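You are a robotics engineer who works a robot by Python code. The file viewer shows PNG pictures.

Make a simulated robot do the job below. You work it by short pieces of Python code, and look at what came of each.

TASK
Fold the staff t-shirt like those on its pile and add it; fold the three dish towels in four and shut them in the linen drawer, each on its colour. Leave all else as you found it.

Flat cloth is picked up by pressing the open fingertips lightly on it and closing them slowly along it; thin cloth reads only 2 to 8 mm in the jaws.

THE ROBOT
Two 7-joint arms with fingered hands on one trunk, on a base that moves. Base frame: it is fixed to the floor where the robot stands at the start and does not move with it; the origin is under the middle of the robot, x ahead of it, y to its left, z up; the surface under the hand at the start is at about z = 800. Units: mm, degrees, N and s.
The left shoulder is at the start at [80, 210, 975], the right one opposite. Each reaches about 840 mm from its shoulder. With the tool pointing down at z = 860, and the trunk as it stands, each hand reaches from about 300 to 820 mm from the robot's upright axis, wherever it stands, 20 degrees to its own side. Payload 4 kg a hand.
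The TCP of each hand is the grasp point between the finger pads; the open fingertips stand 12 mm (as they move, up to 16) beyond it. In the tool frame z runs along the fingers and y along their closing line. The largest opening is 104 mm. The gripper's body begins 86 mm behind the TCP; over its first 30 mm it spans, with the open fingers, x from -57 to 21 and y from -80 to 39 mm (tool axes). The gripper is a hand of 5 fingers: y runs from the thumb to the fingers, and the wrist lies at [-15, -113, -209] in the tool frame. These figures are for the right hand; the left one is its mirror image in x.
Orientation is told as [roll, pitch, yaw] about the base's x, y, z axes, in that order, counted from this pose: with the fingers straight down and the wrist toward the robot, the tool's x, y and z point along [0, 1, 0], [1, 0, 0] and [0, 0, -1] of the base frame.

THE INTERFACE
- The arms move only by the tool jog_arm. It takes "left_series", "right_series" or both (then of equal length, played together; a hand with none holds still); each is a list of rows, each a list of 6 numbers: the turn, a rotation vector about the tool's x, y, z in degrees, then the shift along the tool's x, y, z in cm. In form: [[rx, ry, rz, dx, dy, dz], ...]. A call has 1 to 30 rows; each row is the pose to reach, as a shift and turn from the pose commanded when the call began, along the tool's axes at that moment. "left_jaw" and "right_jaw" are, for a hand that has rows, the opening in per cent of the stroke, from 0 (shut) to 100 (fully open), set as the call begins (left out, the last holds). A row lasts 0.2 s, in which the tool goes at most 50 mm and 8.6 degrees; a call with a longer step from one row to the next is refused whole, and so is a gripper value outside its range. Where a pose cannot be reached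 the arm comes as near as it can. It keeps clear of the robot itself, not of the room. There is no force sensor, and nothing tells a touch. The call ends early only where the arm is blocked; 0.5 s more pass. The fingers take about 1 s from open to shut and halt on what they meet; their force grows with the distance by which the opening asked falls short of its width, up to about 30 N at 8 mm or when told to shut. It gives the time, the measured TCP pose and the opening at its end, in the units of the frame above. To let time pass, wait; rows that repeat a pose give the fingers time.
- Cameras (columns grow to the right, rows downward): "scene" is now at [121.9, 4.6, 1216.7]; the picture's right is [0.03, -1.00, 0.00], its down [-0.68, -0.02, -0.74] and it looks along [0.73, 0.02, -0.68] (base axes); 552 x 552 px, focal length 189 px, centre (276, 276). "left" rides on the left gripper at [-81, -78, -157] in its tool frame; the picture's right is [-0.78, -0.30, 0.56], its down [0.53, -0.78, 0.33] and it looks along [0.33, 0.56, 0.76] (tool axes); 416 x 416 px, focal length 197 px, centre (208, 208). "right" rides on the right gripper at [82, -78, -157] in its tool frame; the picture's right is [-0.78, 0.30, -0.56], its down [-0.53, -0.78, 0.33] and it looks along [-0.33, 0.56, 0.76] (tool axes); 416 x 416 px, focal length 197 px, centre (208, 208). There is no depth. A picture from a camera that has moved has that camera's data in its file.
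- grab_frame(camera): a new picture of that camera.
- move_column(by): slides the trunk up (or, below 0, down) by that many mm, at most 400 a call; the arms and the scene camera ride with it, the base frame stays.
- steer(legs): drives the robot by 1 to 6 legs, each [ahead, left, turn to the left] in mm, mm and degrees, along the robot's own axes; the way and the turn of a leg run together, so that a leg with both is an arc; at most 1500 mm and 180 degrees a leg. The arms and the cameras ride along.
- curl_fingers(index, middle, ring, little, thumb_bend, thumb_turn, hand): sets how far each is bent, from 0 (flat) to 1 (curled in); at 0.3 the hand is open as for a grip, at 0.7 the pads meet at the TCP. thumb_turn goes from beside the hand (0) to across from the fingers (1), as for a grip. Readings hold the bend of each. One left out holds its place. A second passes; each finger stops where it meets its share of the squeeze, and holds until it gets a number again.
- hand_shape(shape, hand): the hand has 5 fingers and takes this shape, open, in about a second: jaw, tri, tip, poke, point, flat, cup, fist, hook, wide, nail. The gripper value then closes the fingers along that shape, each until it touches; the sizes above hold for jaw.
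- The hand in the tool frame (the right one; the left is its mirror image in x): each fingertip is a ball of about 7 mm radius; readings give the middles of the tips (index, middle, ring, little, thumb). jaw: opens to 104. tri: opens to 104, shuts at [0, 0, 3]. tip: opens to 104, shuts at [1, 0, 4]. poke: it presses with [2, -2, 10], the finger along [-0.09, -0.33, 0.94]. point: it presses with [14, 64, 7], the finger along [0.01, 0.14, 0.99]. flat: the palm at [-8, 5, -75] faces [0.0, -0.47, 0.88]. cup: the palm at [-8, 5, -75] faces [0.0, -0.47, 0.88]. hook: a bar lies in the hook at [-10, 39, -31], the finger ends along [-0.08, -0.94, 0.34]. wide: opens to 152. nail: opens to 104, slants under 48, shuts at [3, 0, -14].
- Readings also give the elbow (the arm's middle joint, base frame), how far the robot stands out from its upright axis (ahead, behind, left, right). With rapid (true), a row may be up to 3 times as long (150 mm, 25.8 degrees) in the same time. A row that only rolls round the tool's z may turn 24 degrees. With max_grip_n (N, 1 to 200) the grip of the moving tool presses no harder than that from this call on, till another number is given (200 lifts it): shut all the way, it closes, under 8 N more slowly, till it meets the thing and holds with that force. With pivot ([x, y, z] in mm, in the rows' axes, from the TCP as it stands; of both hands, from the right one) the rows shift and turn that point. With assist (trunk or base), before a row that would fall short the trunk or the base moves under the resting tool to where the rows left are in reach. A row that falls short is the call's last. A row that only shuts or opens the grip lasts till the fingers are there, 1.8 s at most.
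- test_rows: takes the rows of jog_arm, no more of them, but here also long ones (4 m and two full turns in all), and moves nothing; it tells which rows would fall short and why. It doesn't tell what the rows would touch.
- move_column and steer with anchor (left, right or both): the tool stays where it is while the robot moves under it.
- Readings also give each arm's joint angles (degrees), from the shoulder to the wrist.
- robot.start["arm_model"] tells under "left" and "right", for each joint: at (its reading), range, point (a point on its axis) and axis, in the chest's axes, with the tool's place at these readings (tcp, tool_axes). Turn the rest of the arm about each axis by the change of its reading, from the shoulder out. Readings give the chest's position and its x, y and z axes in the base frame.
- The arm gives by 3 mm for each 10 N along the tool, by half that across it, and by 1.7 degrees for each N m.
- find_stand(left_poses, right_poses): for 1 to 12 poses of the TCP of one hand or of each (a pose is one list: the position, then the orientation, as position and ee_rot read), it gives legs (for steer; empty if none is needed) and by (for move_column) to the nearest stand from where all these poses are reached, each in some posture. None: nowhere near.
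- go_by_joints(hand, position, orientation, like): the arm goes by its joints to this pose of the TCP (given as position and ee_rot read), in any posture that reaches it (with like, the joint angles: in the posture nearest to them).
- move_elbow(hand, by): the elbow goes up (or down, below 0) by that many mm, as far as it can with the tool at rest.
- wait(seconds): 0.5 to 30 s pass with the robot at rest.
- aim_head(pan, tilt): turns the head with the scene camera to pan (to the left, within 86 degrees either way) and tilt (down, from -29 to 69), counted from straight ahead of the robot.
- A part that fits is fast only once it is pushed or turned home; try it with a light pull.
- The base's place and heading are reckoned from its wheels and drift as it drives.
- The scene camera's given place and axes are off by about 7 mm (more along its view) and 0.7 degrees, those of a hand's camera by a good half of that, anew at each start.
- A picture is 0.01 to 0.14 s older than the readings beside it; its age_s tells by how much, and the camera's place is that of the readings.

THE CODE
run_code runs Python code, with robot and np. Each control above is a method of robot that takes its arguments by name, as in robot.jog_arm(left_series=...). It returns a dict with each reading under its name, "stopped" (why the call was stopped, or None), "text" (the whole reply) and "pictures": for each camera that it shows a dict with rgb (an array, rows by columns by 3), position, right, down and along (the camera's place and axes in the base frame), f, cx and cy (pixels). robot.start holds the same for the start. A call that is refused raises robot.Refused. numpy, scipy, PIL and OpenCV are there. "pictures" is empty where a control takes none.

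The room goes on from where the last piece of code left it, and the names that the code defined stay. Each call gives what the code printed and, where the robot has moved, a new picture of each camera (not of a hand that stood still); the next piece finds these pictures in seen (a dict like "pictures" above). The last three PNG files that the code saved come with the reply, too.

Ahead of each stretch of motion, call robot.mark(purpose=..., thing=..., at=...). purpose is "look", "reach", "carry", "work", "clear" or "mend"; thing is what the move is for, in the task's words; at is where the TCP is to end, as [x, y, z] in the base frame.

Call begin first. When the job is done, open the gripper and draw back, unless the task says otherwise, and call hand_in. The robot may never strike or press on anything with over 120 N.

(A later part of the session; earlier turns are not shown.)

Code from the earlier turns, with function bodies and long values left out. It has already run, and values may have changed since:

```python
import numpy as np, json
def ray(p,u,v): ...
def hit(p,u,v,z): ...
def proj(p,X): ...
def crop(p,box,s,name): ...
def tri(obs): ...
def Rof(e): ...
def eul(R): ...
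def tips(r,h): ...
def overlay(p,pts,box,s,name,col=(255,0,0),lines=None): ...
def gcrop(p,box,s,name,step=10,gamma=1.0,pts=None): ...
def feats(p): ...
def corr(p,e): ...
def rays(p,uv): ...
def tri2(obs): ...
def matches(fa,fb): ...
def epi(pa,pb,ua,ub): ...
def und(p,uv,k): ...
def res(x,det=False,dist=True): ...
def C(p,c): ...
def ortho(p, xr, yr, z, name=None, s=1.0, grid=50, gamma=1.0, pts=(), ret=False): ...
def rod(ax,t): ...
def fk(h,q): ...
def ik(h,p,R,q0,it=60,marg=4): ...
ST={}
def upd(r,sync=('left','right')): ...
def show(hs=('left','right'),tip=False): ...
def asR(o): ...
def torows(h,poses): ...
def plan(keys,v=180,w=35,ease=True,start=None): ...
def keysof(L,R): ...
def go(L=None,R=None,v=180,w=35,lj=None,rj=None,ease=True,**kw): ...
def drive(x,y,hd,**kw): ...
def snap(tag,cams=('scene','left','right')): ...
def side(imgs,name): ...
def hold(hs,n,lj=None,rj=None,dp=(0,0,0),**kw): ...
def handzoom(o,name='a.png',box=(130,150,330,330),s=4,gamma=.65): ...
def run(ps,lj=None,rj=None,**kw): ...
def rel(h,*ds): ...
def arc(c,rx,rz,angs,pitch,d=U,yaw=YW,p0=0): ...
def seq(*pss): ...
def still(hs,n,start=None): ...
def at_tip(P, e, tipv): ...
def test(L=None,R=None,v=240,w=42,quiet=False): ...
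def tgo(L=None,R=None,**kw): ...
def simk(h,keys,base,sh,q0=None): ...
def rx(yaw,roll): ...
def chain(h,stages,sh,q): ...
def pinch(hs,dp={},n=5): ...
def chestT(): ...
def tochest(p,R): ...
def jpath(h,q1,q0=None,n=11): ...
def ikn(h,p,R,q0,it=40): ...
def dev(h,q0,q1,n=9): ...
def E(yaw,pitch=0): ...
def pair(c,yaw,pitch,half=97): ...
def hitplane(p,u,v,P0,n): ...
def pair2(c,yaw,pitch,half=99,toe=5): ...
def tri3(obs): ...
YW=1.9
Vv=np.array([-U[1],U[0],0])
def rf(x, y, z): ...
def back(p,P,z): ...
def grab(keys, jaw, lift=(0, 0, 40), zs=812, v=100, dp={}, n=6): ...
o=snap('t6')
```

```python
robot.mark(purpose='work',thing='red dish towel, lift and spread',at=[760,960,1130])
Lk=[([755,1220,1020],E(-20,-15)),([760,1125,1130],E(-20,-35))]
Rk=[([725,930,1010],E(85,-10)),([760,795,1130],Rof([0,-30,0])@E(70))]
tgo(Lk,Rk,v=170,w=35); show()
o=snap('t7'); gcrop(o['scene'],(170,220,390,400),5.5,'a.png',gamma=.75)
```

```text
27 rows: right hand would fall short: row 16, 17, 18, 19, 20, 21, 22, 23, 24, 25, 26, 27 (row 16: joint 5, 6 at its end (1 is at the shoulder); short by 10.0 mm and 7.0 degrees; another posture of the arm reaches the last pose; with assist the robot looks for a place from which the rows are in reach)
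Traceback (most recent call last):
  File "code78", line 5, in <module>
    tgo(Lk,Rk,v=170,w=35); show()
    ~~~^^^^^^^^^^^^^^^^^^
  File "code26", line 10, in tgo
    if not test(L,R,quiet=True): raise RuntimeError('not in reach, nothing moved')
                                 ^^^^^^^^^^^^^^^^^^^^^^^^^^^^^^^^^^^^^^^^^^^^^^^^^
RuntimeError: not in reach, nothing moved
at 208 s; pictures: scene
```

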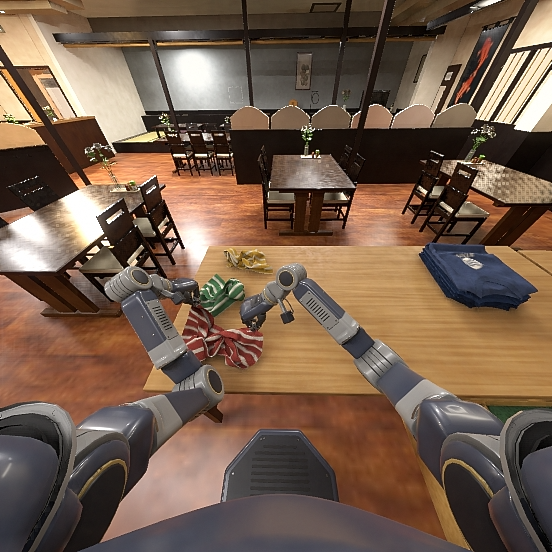

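```python
Rk=[([725,930,1010],E(78,-15)),([760,795,1130],E(55,-35))]
tgo(Lk,Rk,v=170,w=35); show()
o=snap('t7'); gcrop(o['scene'],(170,220,390,400),5.5,'a.png',gamma=.75)
```

```text
left pos [762.1, 1126.6, 1129.2] cmd [760.0, 1125.0, 1130.0] rot [-0.2, -34.9, -19.8] gap 0.0 elb [512.8, 1100.2, 963.7] q [-20.2, 40.4, 33.6, 127.7, 18.0, -100.5, -26.4]
right pos [760.1, 793.2, 1127.9] cmd [760.0, 795.0, 1130.0] rot [0.1, -34.9, 55.2] gap 0.3 elb [501.7, 620.3, 977.6] q [39.9, 44.3, -17.0, 105.8, 79.8, -91.4, -29.1]
t 211.4 base [268.9, 960.6, 1.5] chest [271.1, 957.0, 1202.3]
at 212 s; pictures: scene, right, left, a.png
```

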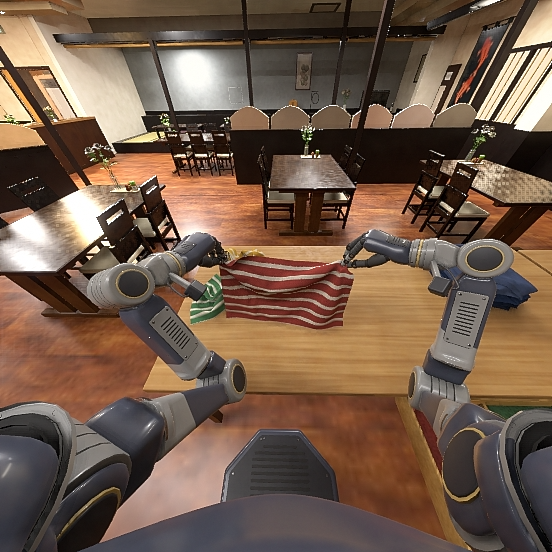

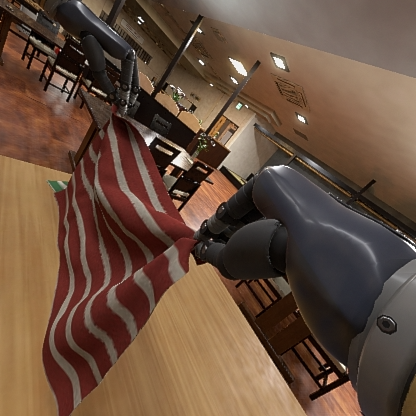

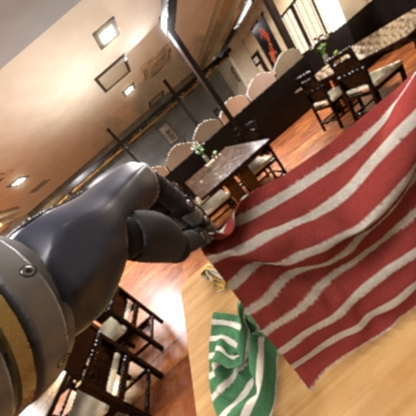

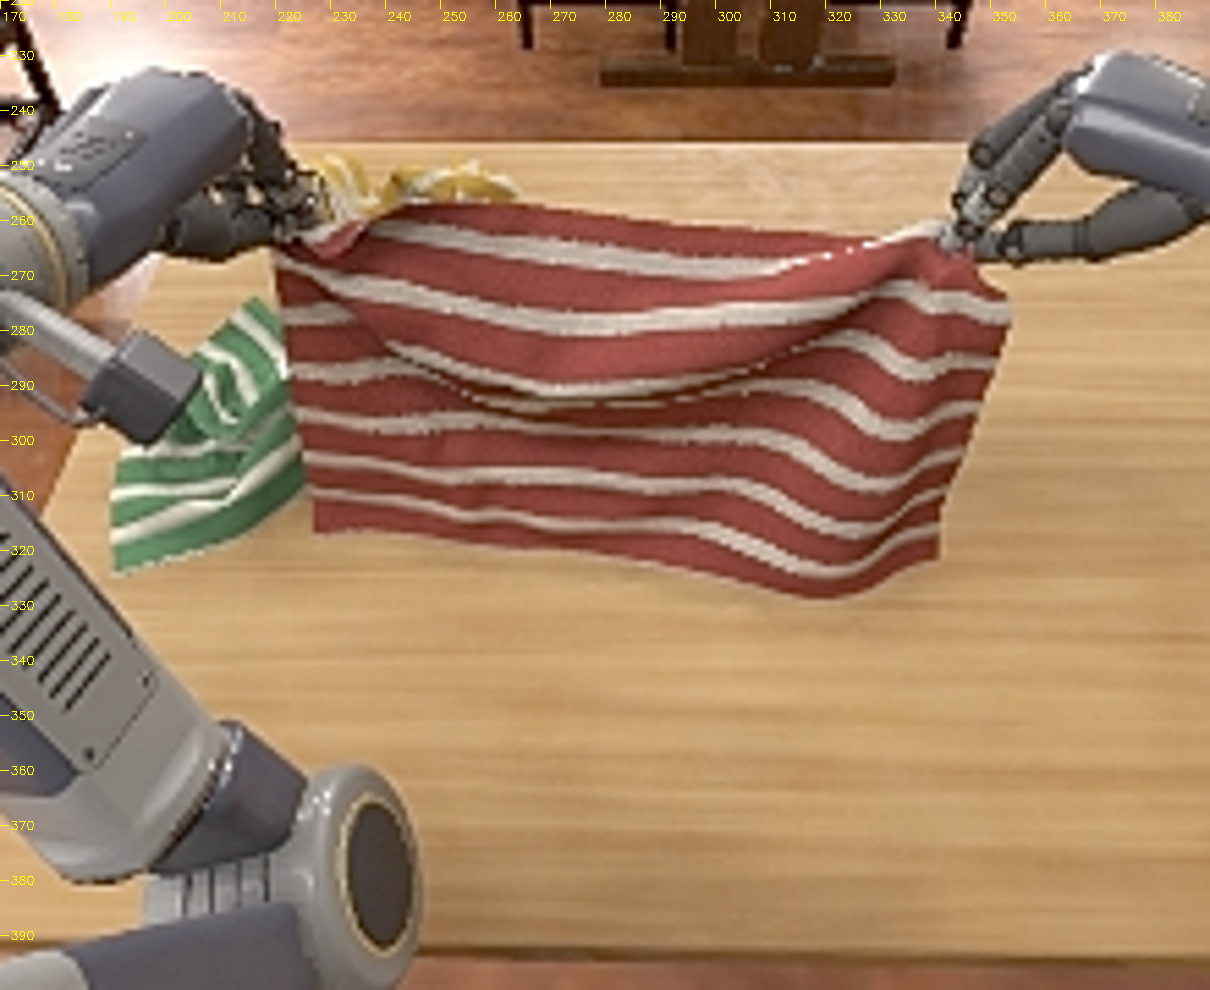

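```python
print(tri3([(o['scene'],227.2,316.8),(o['left'],309.5,389.5),(o['right'],55,194)]))
pl=np.array([760,960,0]); 
for uv in ((340.5,321.5),(320,329),(280,320.5),(353.7,277)): print(uv,hitplane(o['scene'],*uv,pl,np.array([1.,0,0])).round(), hit(o['scene'],*uv,850).round())
print(tri3([(o['scene'],353.7,277),(o['right'],187,272)]))
gcrop(o['left'],(170,170,330,330),5,'a.png',gamma=.7); gcrop(o['right'],(110,170,270,330),5,'b.png',gamma=.6)
```

```text
(array([ 747.6, 1159.1,  875.5]), [[-0.3, 1.3], [-1.4, -3.5], [0.7, -0.4]])
(340.5, 321.5) [760. 749. 851.] [760. 749. 850.]
(320, 329) [760. 815. 795.] [728. 828. 850.]
(280, 320.5) [760. 970. 848.] [759. 970. 850.]
(353.7, 277) [ 760.  765. 1079.] [993. 642. 850.]
(array([ 738.2,  777. , 1106.7]), [[0.3, -1.7], [-5.0, 2.0]])
at 212 s; pictures: a.png, b.png
```

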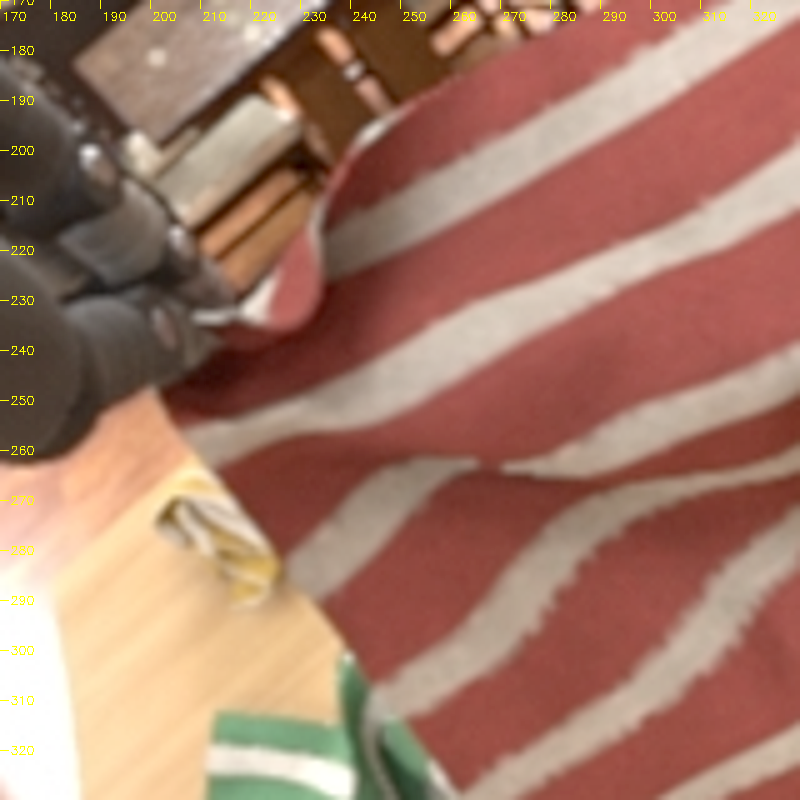

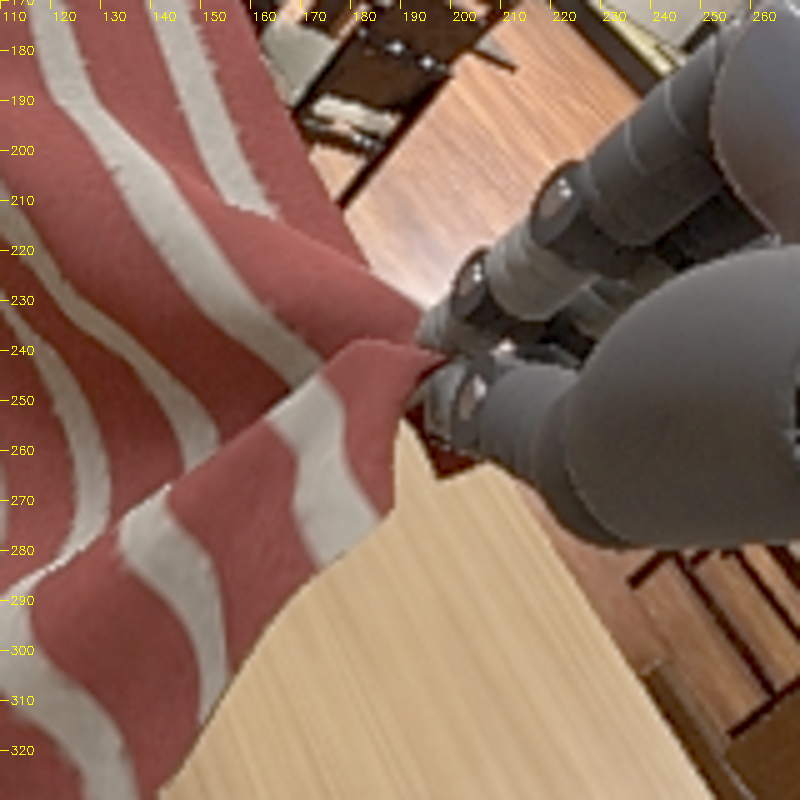

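```python
robot.mark(purpose='work',thing='red dish towel, lay flat',at=[900,860,850])
drive(220,860,2)
def two(x,z,half,eL,eR,yc=None):
    yc=YC if yc is None else yc
    c=np.array([x,yc+(x-700)*np.tan(np.radians(YW)),z]); return (c+half*Vv,eL),(c-half*Vv,eR)
YC=872
ks=[two(640,1115,174,E(-20,-35),E(55,-35)),two(622,1075,177,E(-20,-32),E(58,-30)),two(680,1010,177,E(-20,-25),E(62,-22)),two(790,910,177,E(-20,-15),E(70,-12)),two(890,850,177,E(-20,-10),E(75,-5))]
tgo([k[0] for k in ks],[k[1] for k in ks],v=[110,90,130,130,120]); show()
o=snap('t8'); ortho(o['scene'],(500,1050),(560,1180),803,'a.png',s=2,gamma=.75)
```

```text
left pos [887.0, 1057.1, 848.8] cmd [884.1, 1055.2, 850.0] rot [-0.1, -10.2, -20.2] gap 0.0 elb [476.3, 1012.5, 969.8] q [-14.7, 42.6, 37.3, 63.9, 7.6, -63.5, -45.5]
right pos [897.9, 703.2, 846.1] cmd [895.9, 701.4, 850.0] rot [-0.1, -4.9, 75.0] gap 0.3 elb [578.6, 596.0, 1093.0] q [10.6, 71.8, -27.7, 6.9, 70.0, -74.9, -91.7]
t 219.1 base [216.3, 862.8, 1.4] chest [221.8, 859.2, 1203.3]
at 219 s; pictures: scene, right, left, a.png
```

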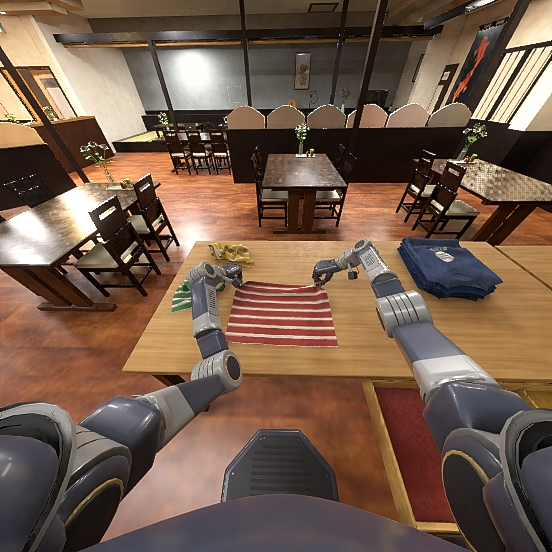

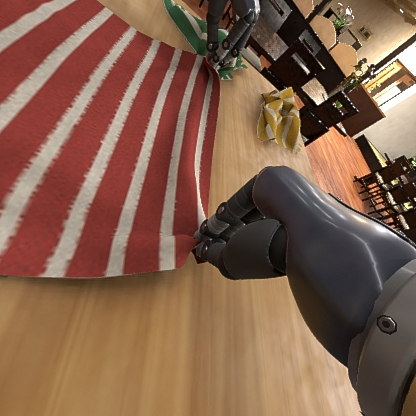

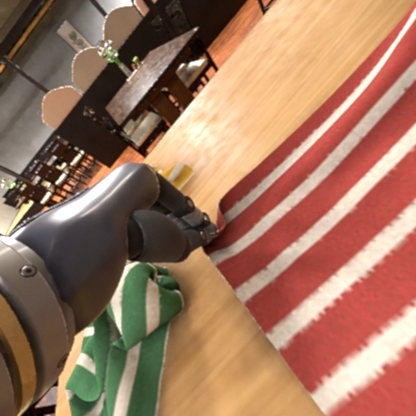

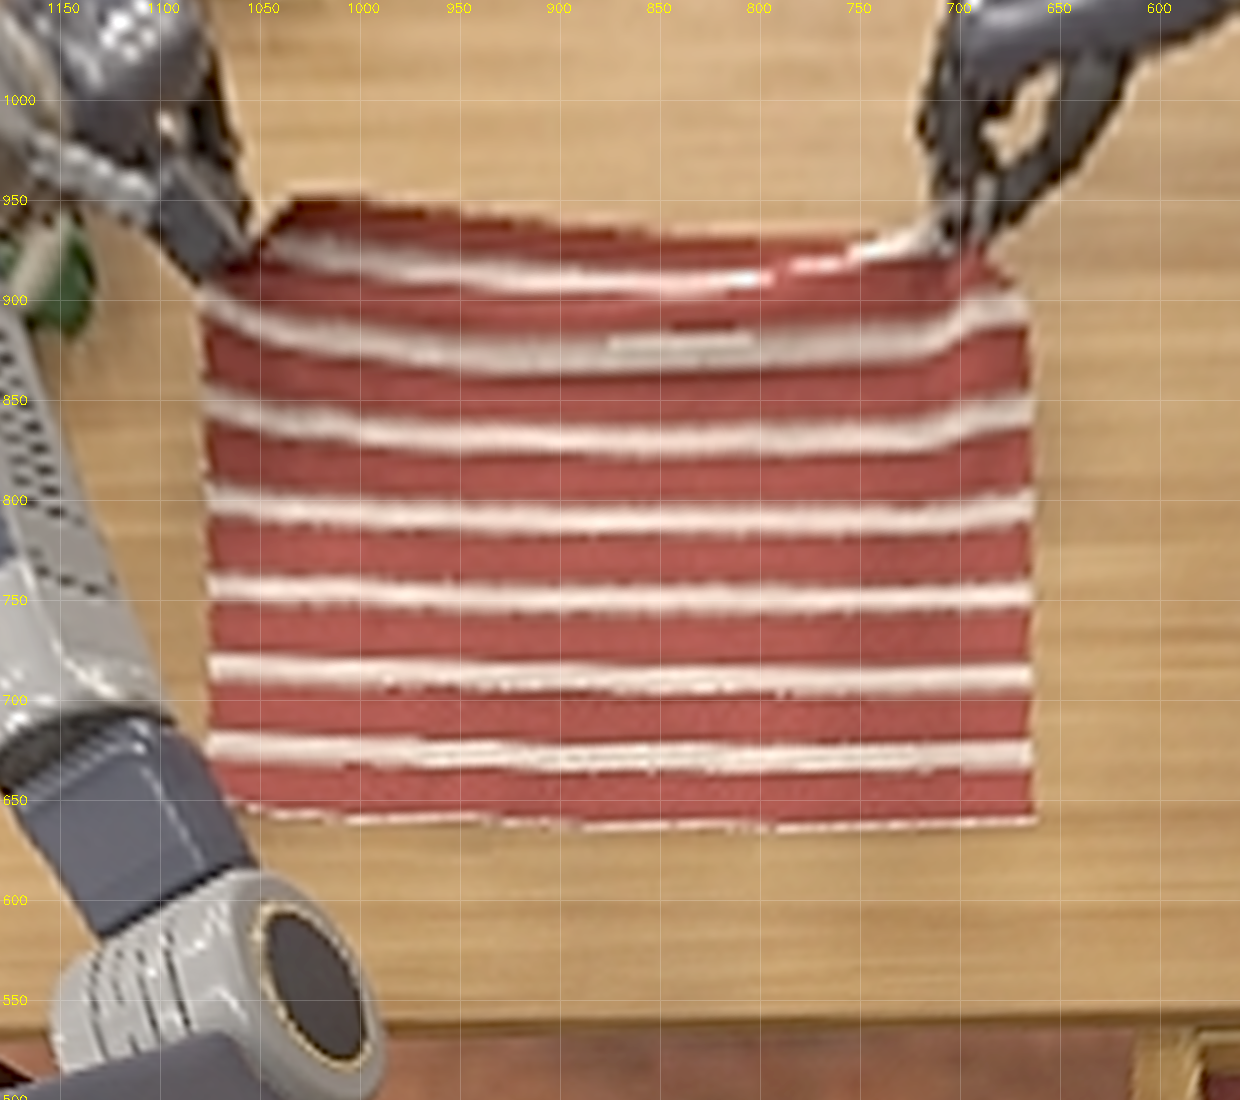

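```python
robot.mark(purpose='work',thing='red dish towel, first fold',at=[675,880,826])
Lk=[([862,1056,888],E(-18,-16)),([795,1056,925],E(-15,-26)),([730,1056,890],E(-12,-36)),([692,1057,845],E(-10,-42)),([680,1057,828],E(-10,-45))]
Rk=[([866,702,888],E(68,-12)),([792,702,925],E(58,-22)),([722,702,890],E(48,-33)),([680,702,845],E(42,-41)),([667,702,828],E(40,-45))]
tgo(Lk,Rk,v=120); show()
o=snap('t9'); ortho(o['scene'],(560,900),(600,1140),808,'a.png',s=2.6,gamma=.75); handzoom(o,'b.png')
```

```text
left pos [683.1, 1058.2, 826.8] cmd [680.0, 1057.0, 828.0] rot [0.0, -44.9, -10.0] gap 0.0 elb [175.4, 1190.9, 953.3] q [-51.1, -31.0, 34.7, 100.5, 48.9, 8.2, -30.4]
right pos [668.7, 702.8, 826.5] cmd [667.0, 702.0, 828.0] rot [-0.3, -44.9, 40.2] gap 0.3 elb [246.0, 702.6, 911.6] q [48.7, -11.2, -15.7, 93.8, 80.8, -70.8, -94.8]
t 223.5 base [216.3, 862.8, 1.4] chest [219.2, 858.8, 1201.5]
at 224 s; pictures: scene, right, left, a.png, b.png
```

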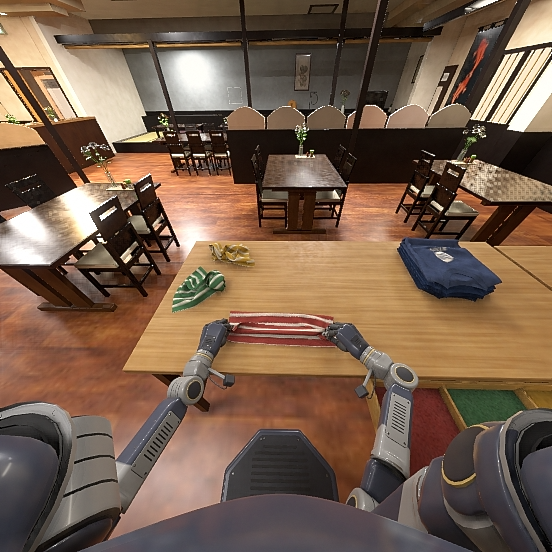

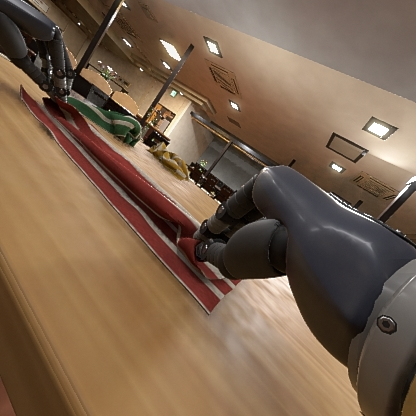

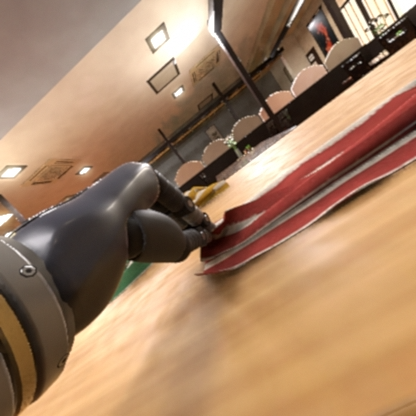

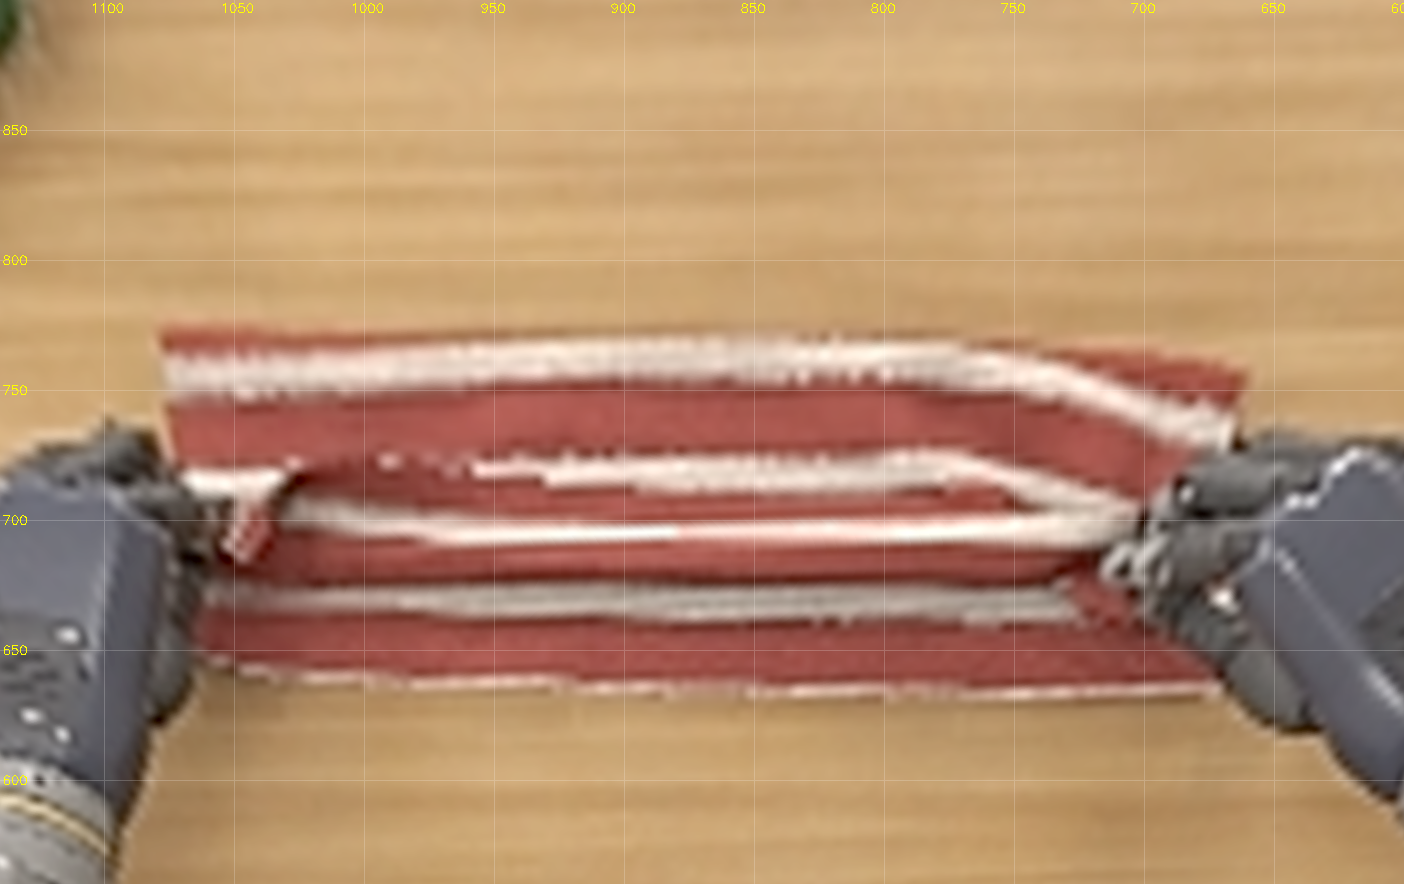

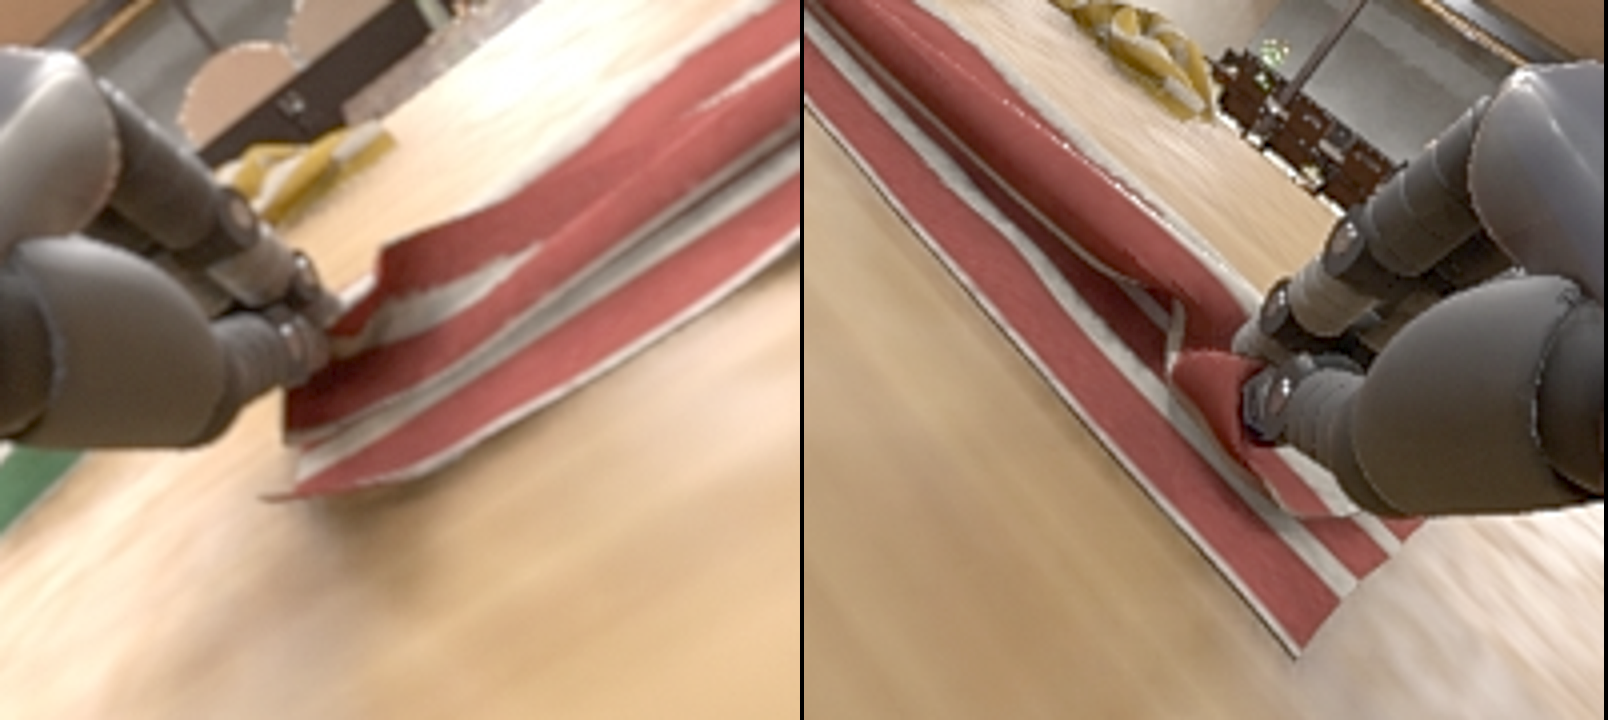

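```python
robot.mark(purpose='clear',thing='red dish towel',at=[660,880,930])
Lk=[([668,1060,829],E(-10,-38)),([640,1064,834],E(-10,-28)),([680,1080,930],E(-10,-5))]
Rk=[([655,696,829],E(36,-38)),([630,686,834],E(28,-28)),([680,670,930],E(15,-5))]
assert test(Lk,Rk,quiet=True)
run(seq(still(('left','right'),1),plan(keysof(Lk,Rk),v=[50,70,150])),lj=18,rj=18); show()
o=snap('t10'); ortho(o['scene'],(560,900),(600,1140),808,'a.png',s=2.6,gamma=.75)
side([ortho(o['left'],(590,830),(860,1120),808,s=3,gamma=.8),ortho(o['right'],(590,830),(620,880),808,s=3,gamma=.65)],'b.png')
```

```text
left pos [679.6, 1082.9, 925.6] cmd [680.0, 1080.0, 930.0] rot [-0.1, -5.3, -9.8] gap 19.4 elb [348.2, 1048.6, 909.4] q [-13.6, 15.6, 26.1, 118.4, 10.0, -93.3, -21.1]
right pos [678.5, 670.9, 929.9] cmd [680.0, 670.0, 930.0] rot [-0.2, -5.0, 15.1] gap 19.6 elb [348.0, 599.0, 907.7] q [39.0, 16.3, -35.5, 120.5, 19.0, -91.5, -7.0]
t 226.4 base [216.3, 862.8, 1.4] chest [221.4, 858.0, 1201.2]
at 227 s; pictures: scene, right, left, a.png, b.png
```

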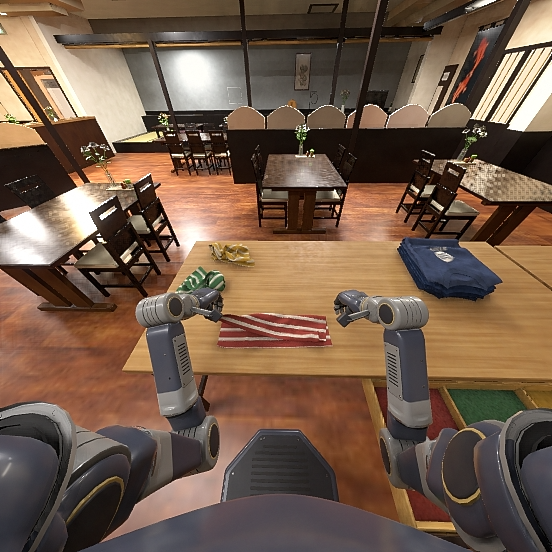

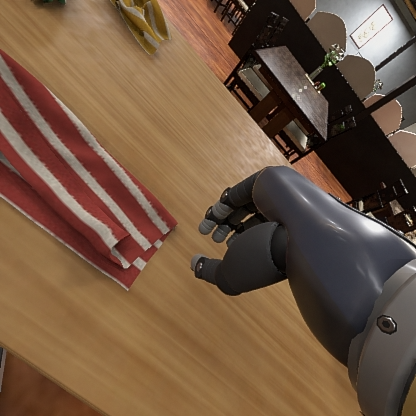

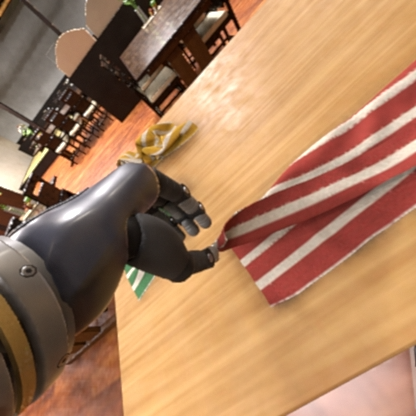

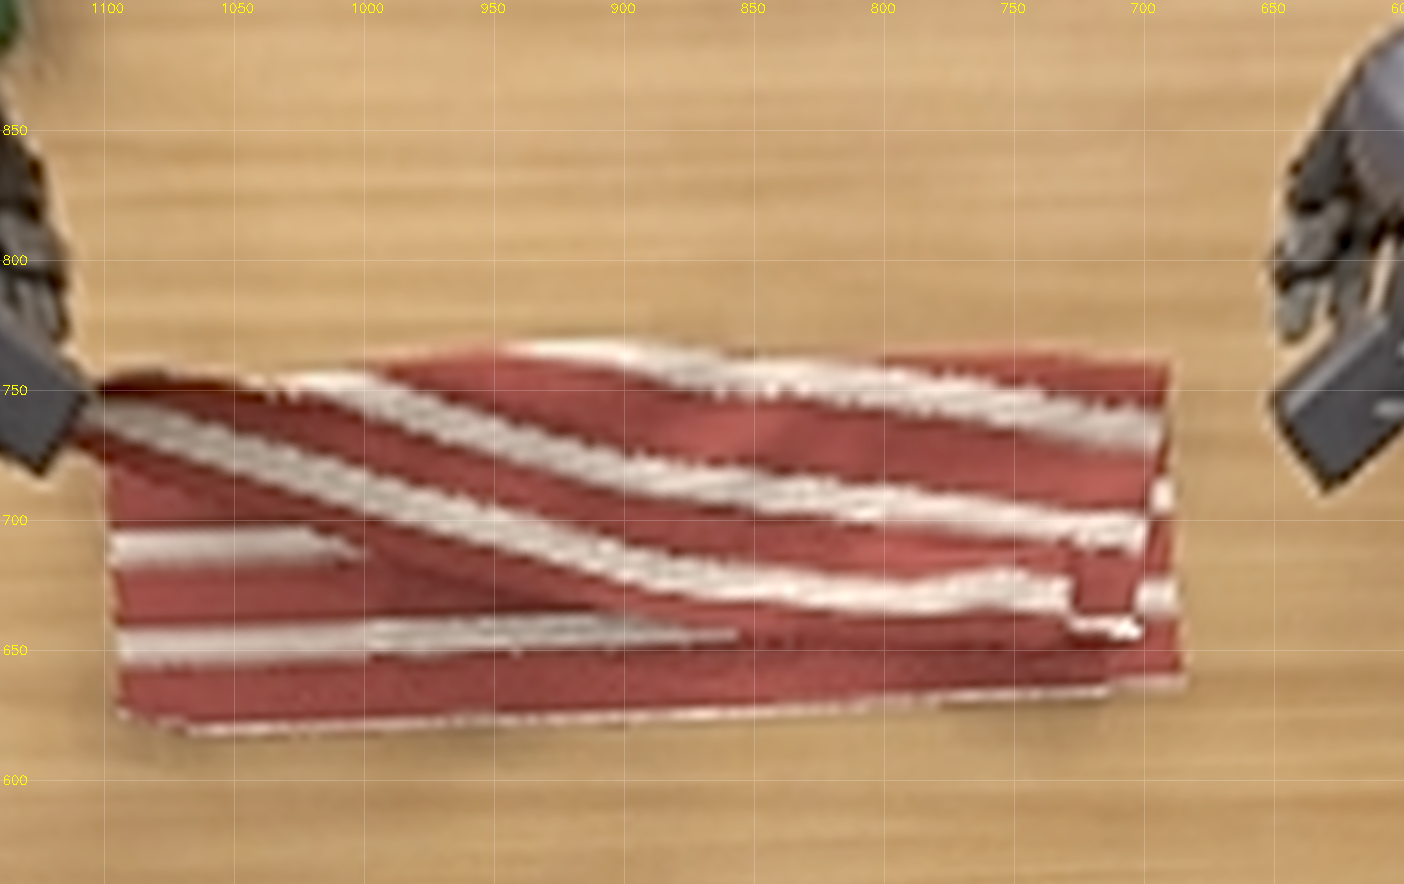

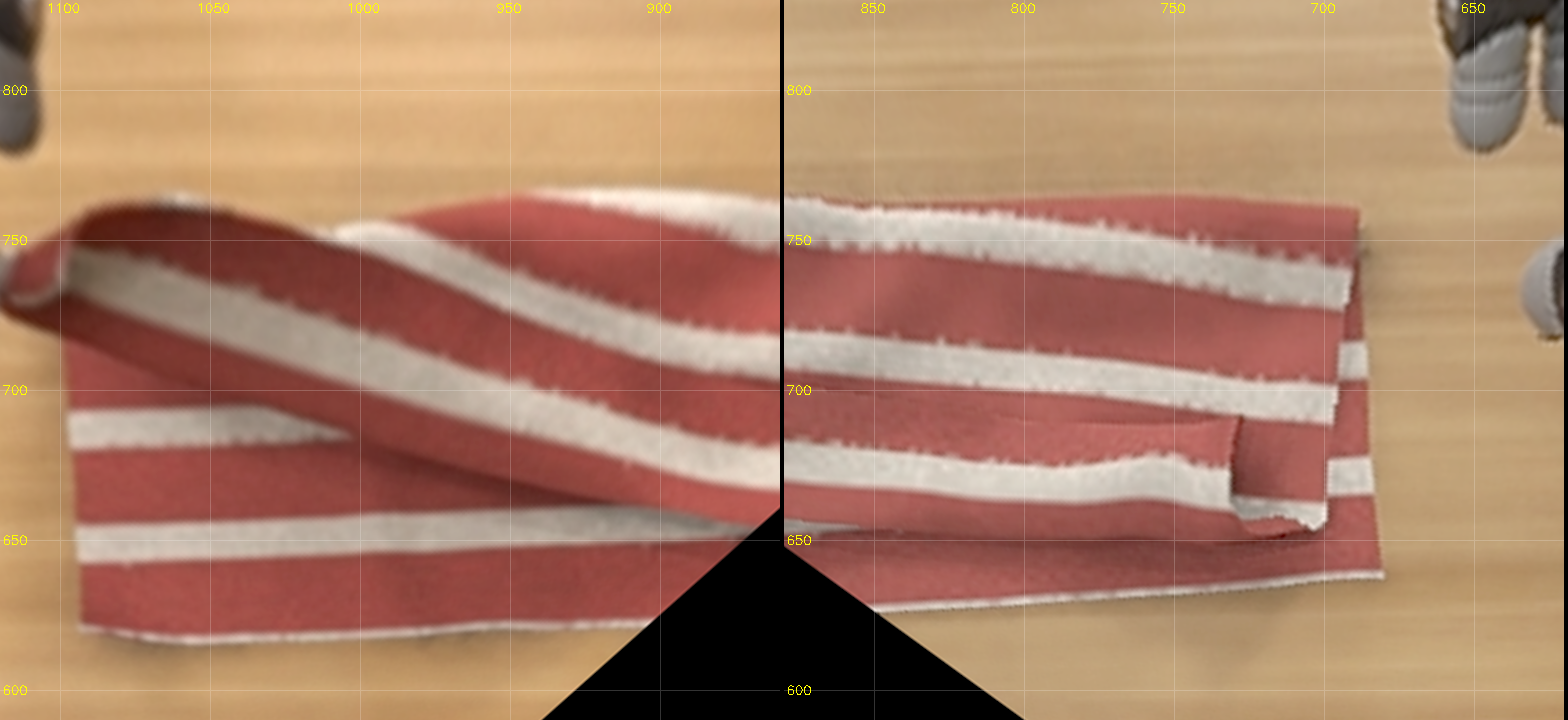

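```python
gcrop(o['left'],(170,190,280,290),9,'a.png',gamma=.7); show(('left',),tip=True)
```

```text
left pos [679.6, 1082.9, 925.6] cmd [680.0, 1080.0, 930.0] rot [-0.1, -5.3, -9.8] gap 19.4 elb [348.2, 1048.6, 909.4] q [-13.6, 15.6, 26.1, 118.4, 10.0, -93.3, -21.1]
   tips [[-5.9, 15.7, 4.8], [11.2, 17.2, 4.2], [27.9, 17.4, 0.0], [42.9, 18.5, -11.9], [-0.4, -17.3, 2.6]] low z [915.3, 916.0, 920.2, 932.1, 914.4]
t 226.4 base [216.3, 862.8, 1.4] chest [221.4, 858.0, 1201.2]
at 227 s; pictures: a.png
```

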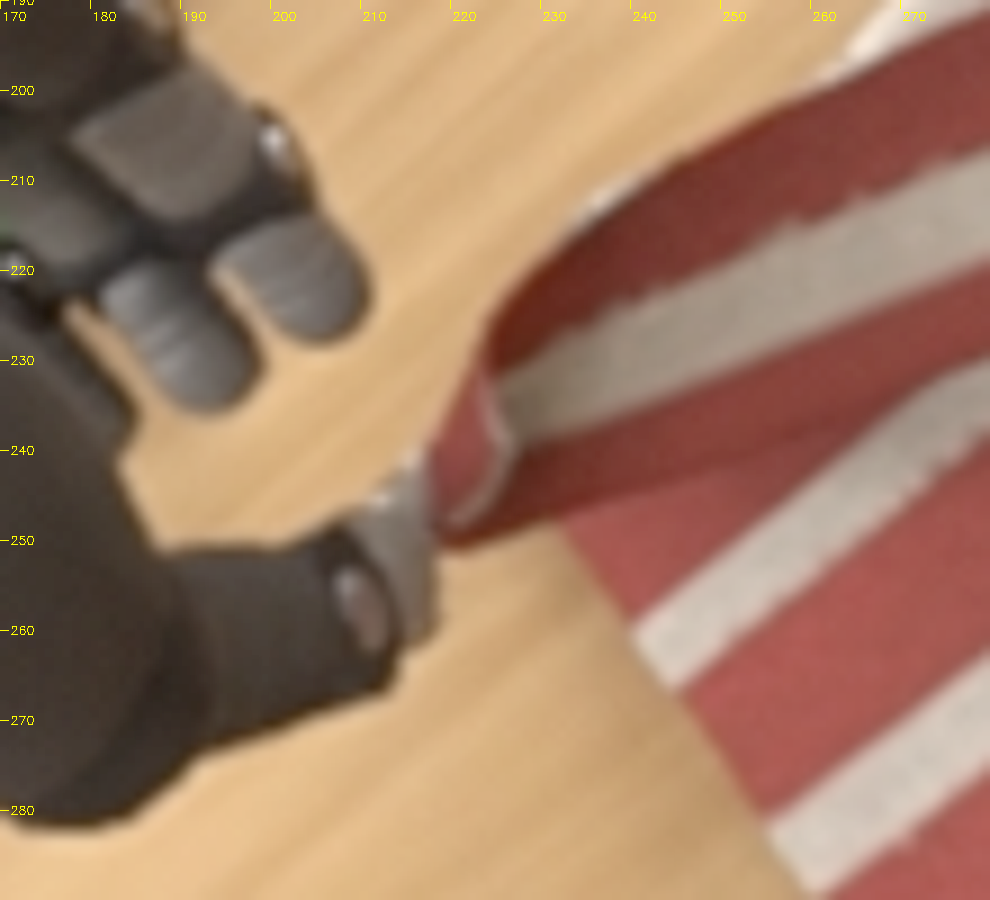

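```python
robot.mark(purpose='mend',thing='red dish towel, open the bad fold',at=[880,1085,840])
Lk=[([740,1082,945],E(-10,-5)),([820,1084,915],E(-10,-5)),([875,1086,845],E(-10,-5))]
assert test(Lk,None,quiet=True)
run(seq(still(('left',),1),plan(keysof(Lk,None),v=110)),lj=0); show(('left',),tip=True)
o=snap('t11'); ortho(o['scene'],(560,980),(600,1160),808,'a.png',s=2.4,gamma=.75)
```

```text
left pos [876.9, 1087.9, 842.9] cmd [875.0, 1086.0, 845.0] rot [-0.1, -5.1, -9.9] gap 0.1 elb [473.4, 1044.3, 958.8] q [-6.5, 39.9, 21.8, 64.8, 4.4, -63.9, -27.2]
   tips [[-6.2, -0.6, 3.3], [11.2, 1.2, 5.8], [27.3, -1.2, 1.1], [42.2, 1.5, -12.6], [1.7, 1.1, 1.6]] low z [832.6, 830.2, 834.7, 848.5, 834.4]
t 230.3 base [216.3, 862.8, 1.4] chest [221.5, 857.2, 1202.2]
at 230 s; pictures: scene, left, a.png
```

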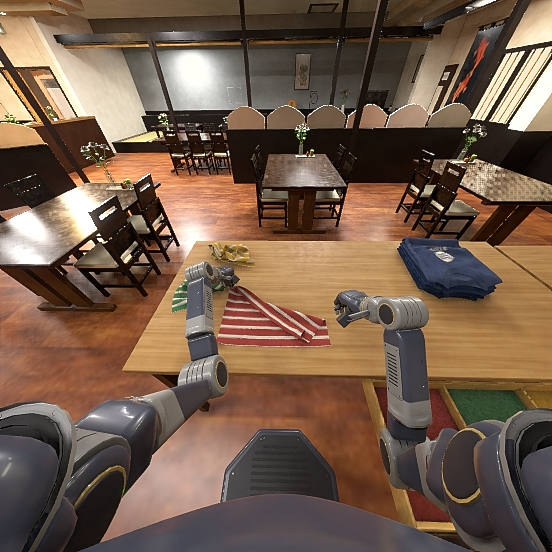

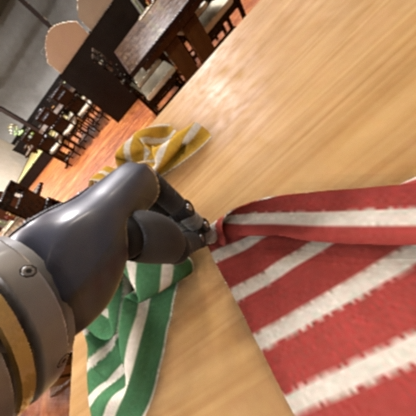

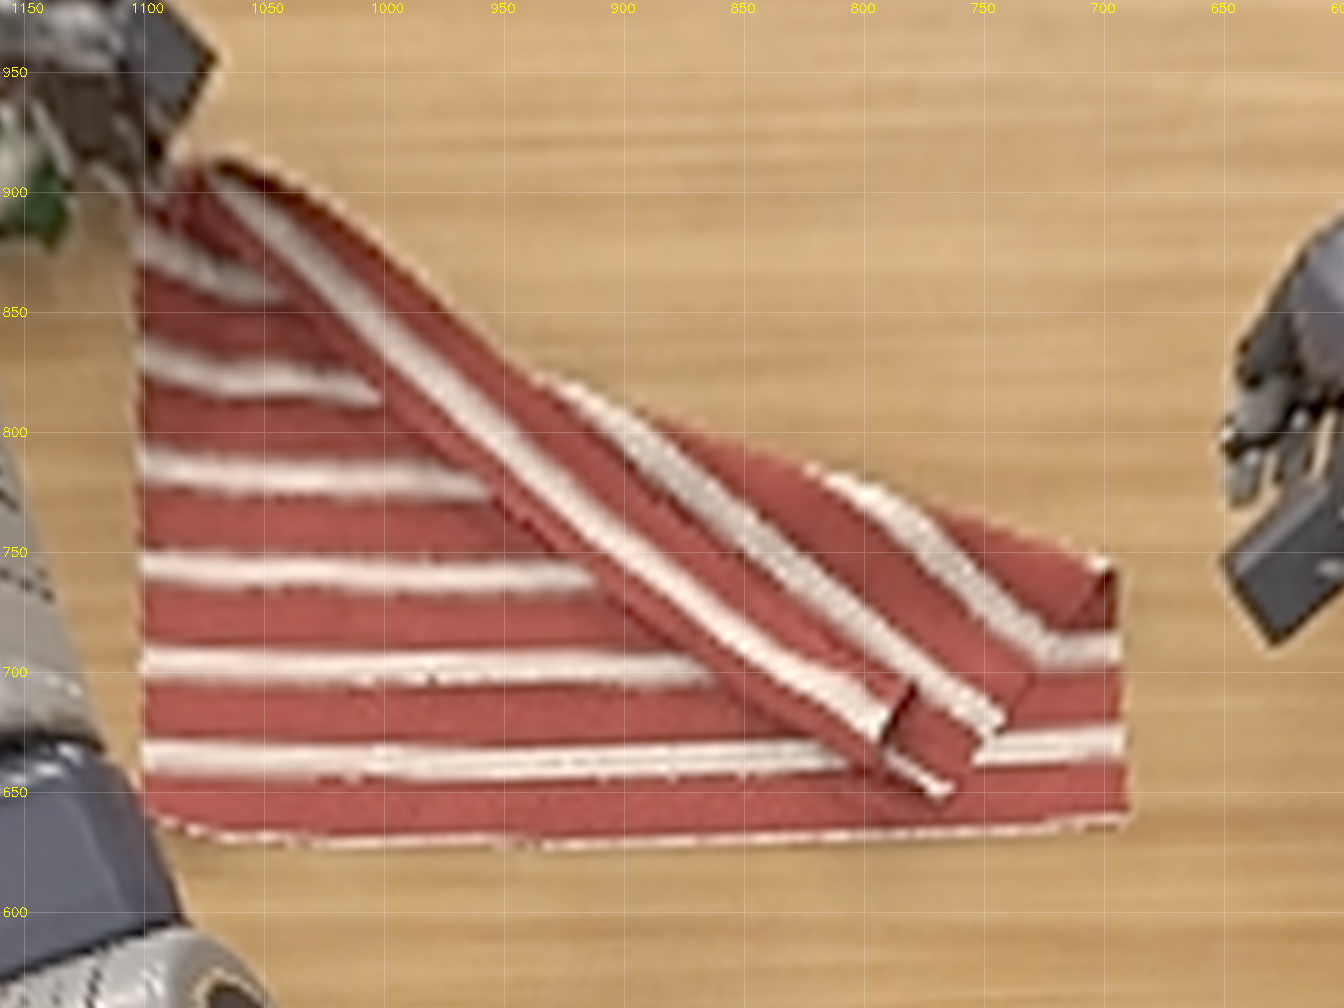

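```python
robot.mark(purpose='clear',thing='red dish towel, corner',at=[880,1080,900])
run(seq(still(('left',),3),plan(keysof([([890,1084,870],E(-8,-5)),([870,1078,915],E(-6,-3))],None),v=110)),lj=60); show(('left',),tip=True)
o=snap('t12'); ortho(o['scene'],(560,980),(600,1160),806,'a.png',s=2.4,gamma=.75)
```

```text
left pos [873.0, 1079.7, 914.2] cmd [870.0, 1078.0, 915.0] rot [-0.1, -3.3, -6.1] gap 60.1 elb [491.8, 1036.3, 977.4] q [-8.2, 45.1, 20.1, 71.6, -2.0, -75.9, -18.8]
   tips [[-6.2, 37.9, 4.0], [10.6, 38.1, 3.5], [27.7, 38.4, 0.2], [43.4, 39.8, -12.0], [0.0, -39.6, 3.5]] low z [905.4, 905.9, 909.2, 921.4, 901.4]
t 233.1 base [216.3, 862.8, 1.4] chest [221.5, 857.3, 1202.2]
at 233 s; pictures: scene, left, a.png
```

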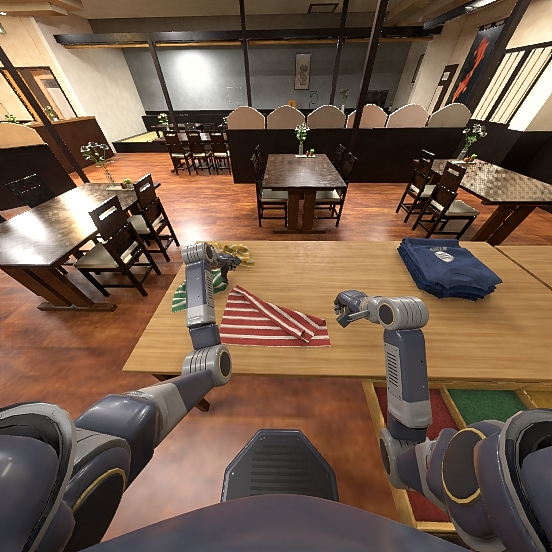

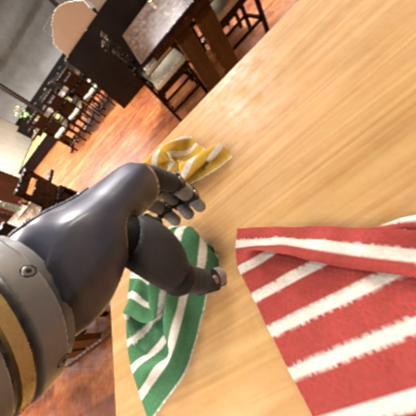

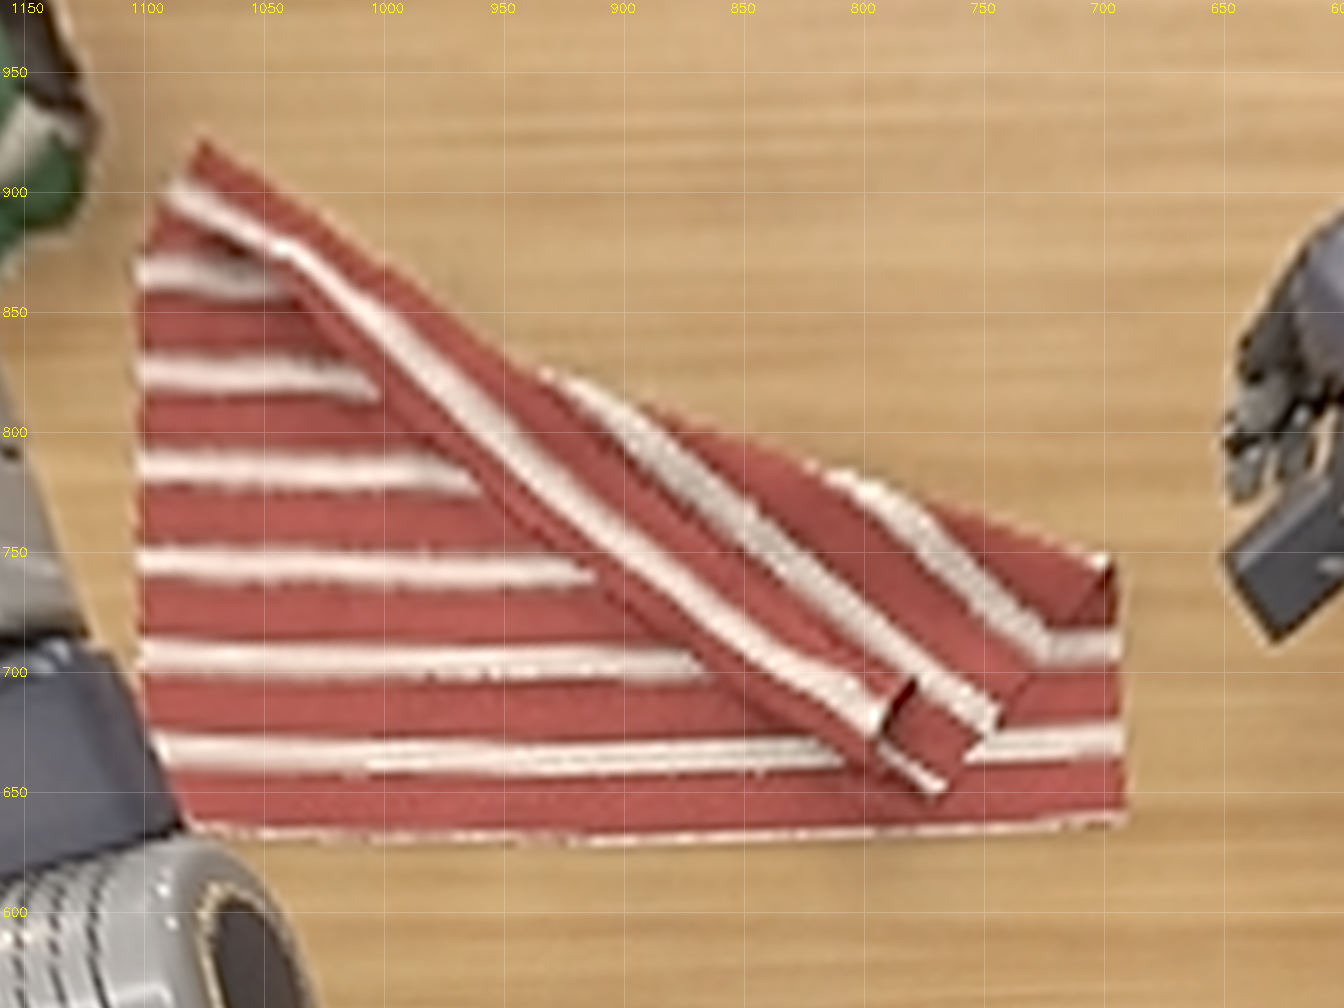

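```python
robot.mark(purpose='reach',thing='red dish towel, near corners',at=[667,1079,811])
e=E(2,-1)
tgo([([720,1079,890],e),([667,1079,850],e)],[([675,695,890],e),([668,709,850],e)],v=[200,120],lj=32,rj=32)
o=snap('t13')
side([ortho(o['left'],(590,750),(980,1140),804,s=4,grid=20,gamma=.8,pts=tips(ST,'left')),ortho(o['right'],(590,750),(650,810),804,s=4,grid=20,gamma=.65,pts=tips(ST,'right'))],'a.png'); show()
```

```text
left pos [668.9, 1080.3, 849.2] cmd [667.0, 1079.0, 850.0] rot [-0.1, -1.2, 1.9] gap 34.6 elb [293.1, 1061.2, 901.0] q [-17.2, 3.9, 21.6, 113.4, 1.3, -78.9, -4.1]
right pos [667.0, 709.7, 849.1] cmd [668.0, 709.0, 850.0] rot [0.1, -0.9, 2.2] gap 32.1 elb [297.7, 639.0, 901.4] q [31.6, 3.1, -40.7, 115.0, -3.5, -79.6, 8.4]
t 235.2 base [216.3, 862.8, 1.4] chest [221.0, 858.4, 1202.7]
at 235 s; pictures: scene, right, left, a.png
```

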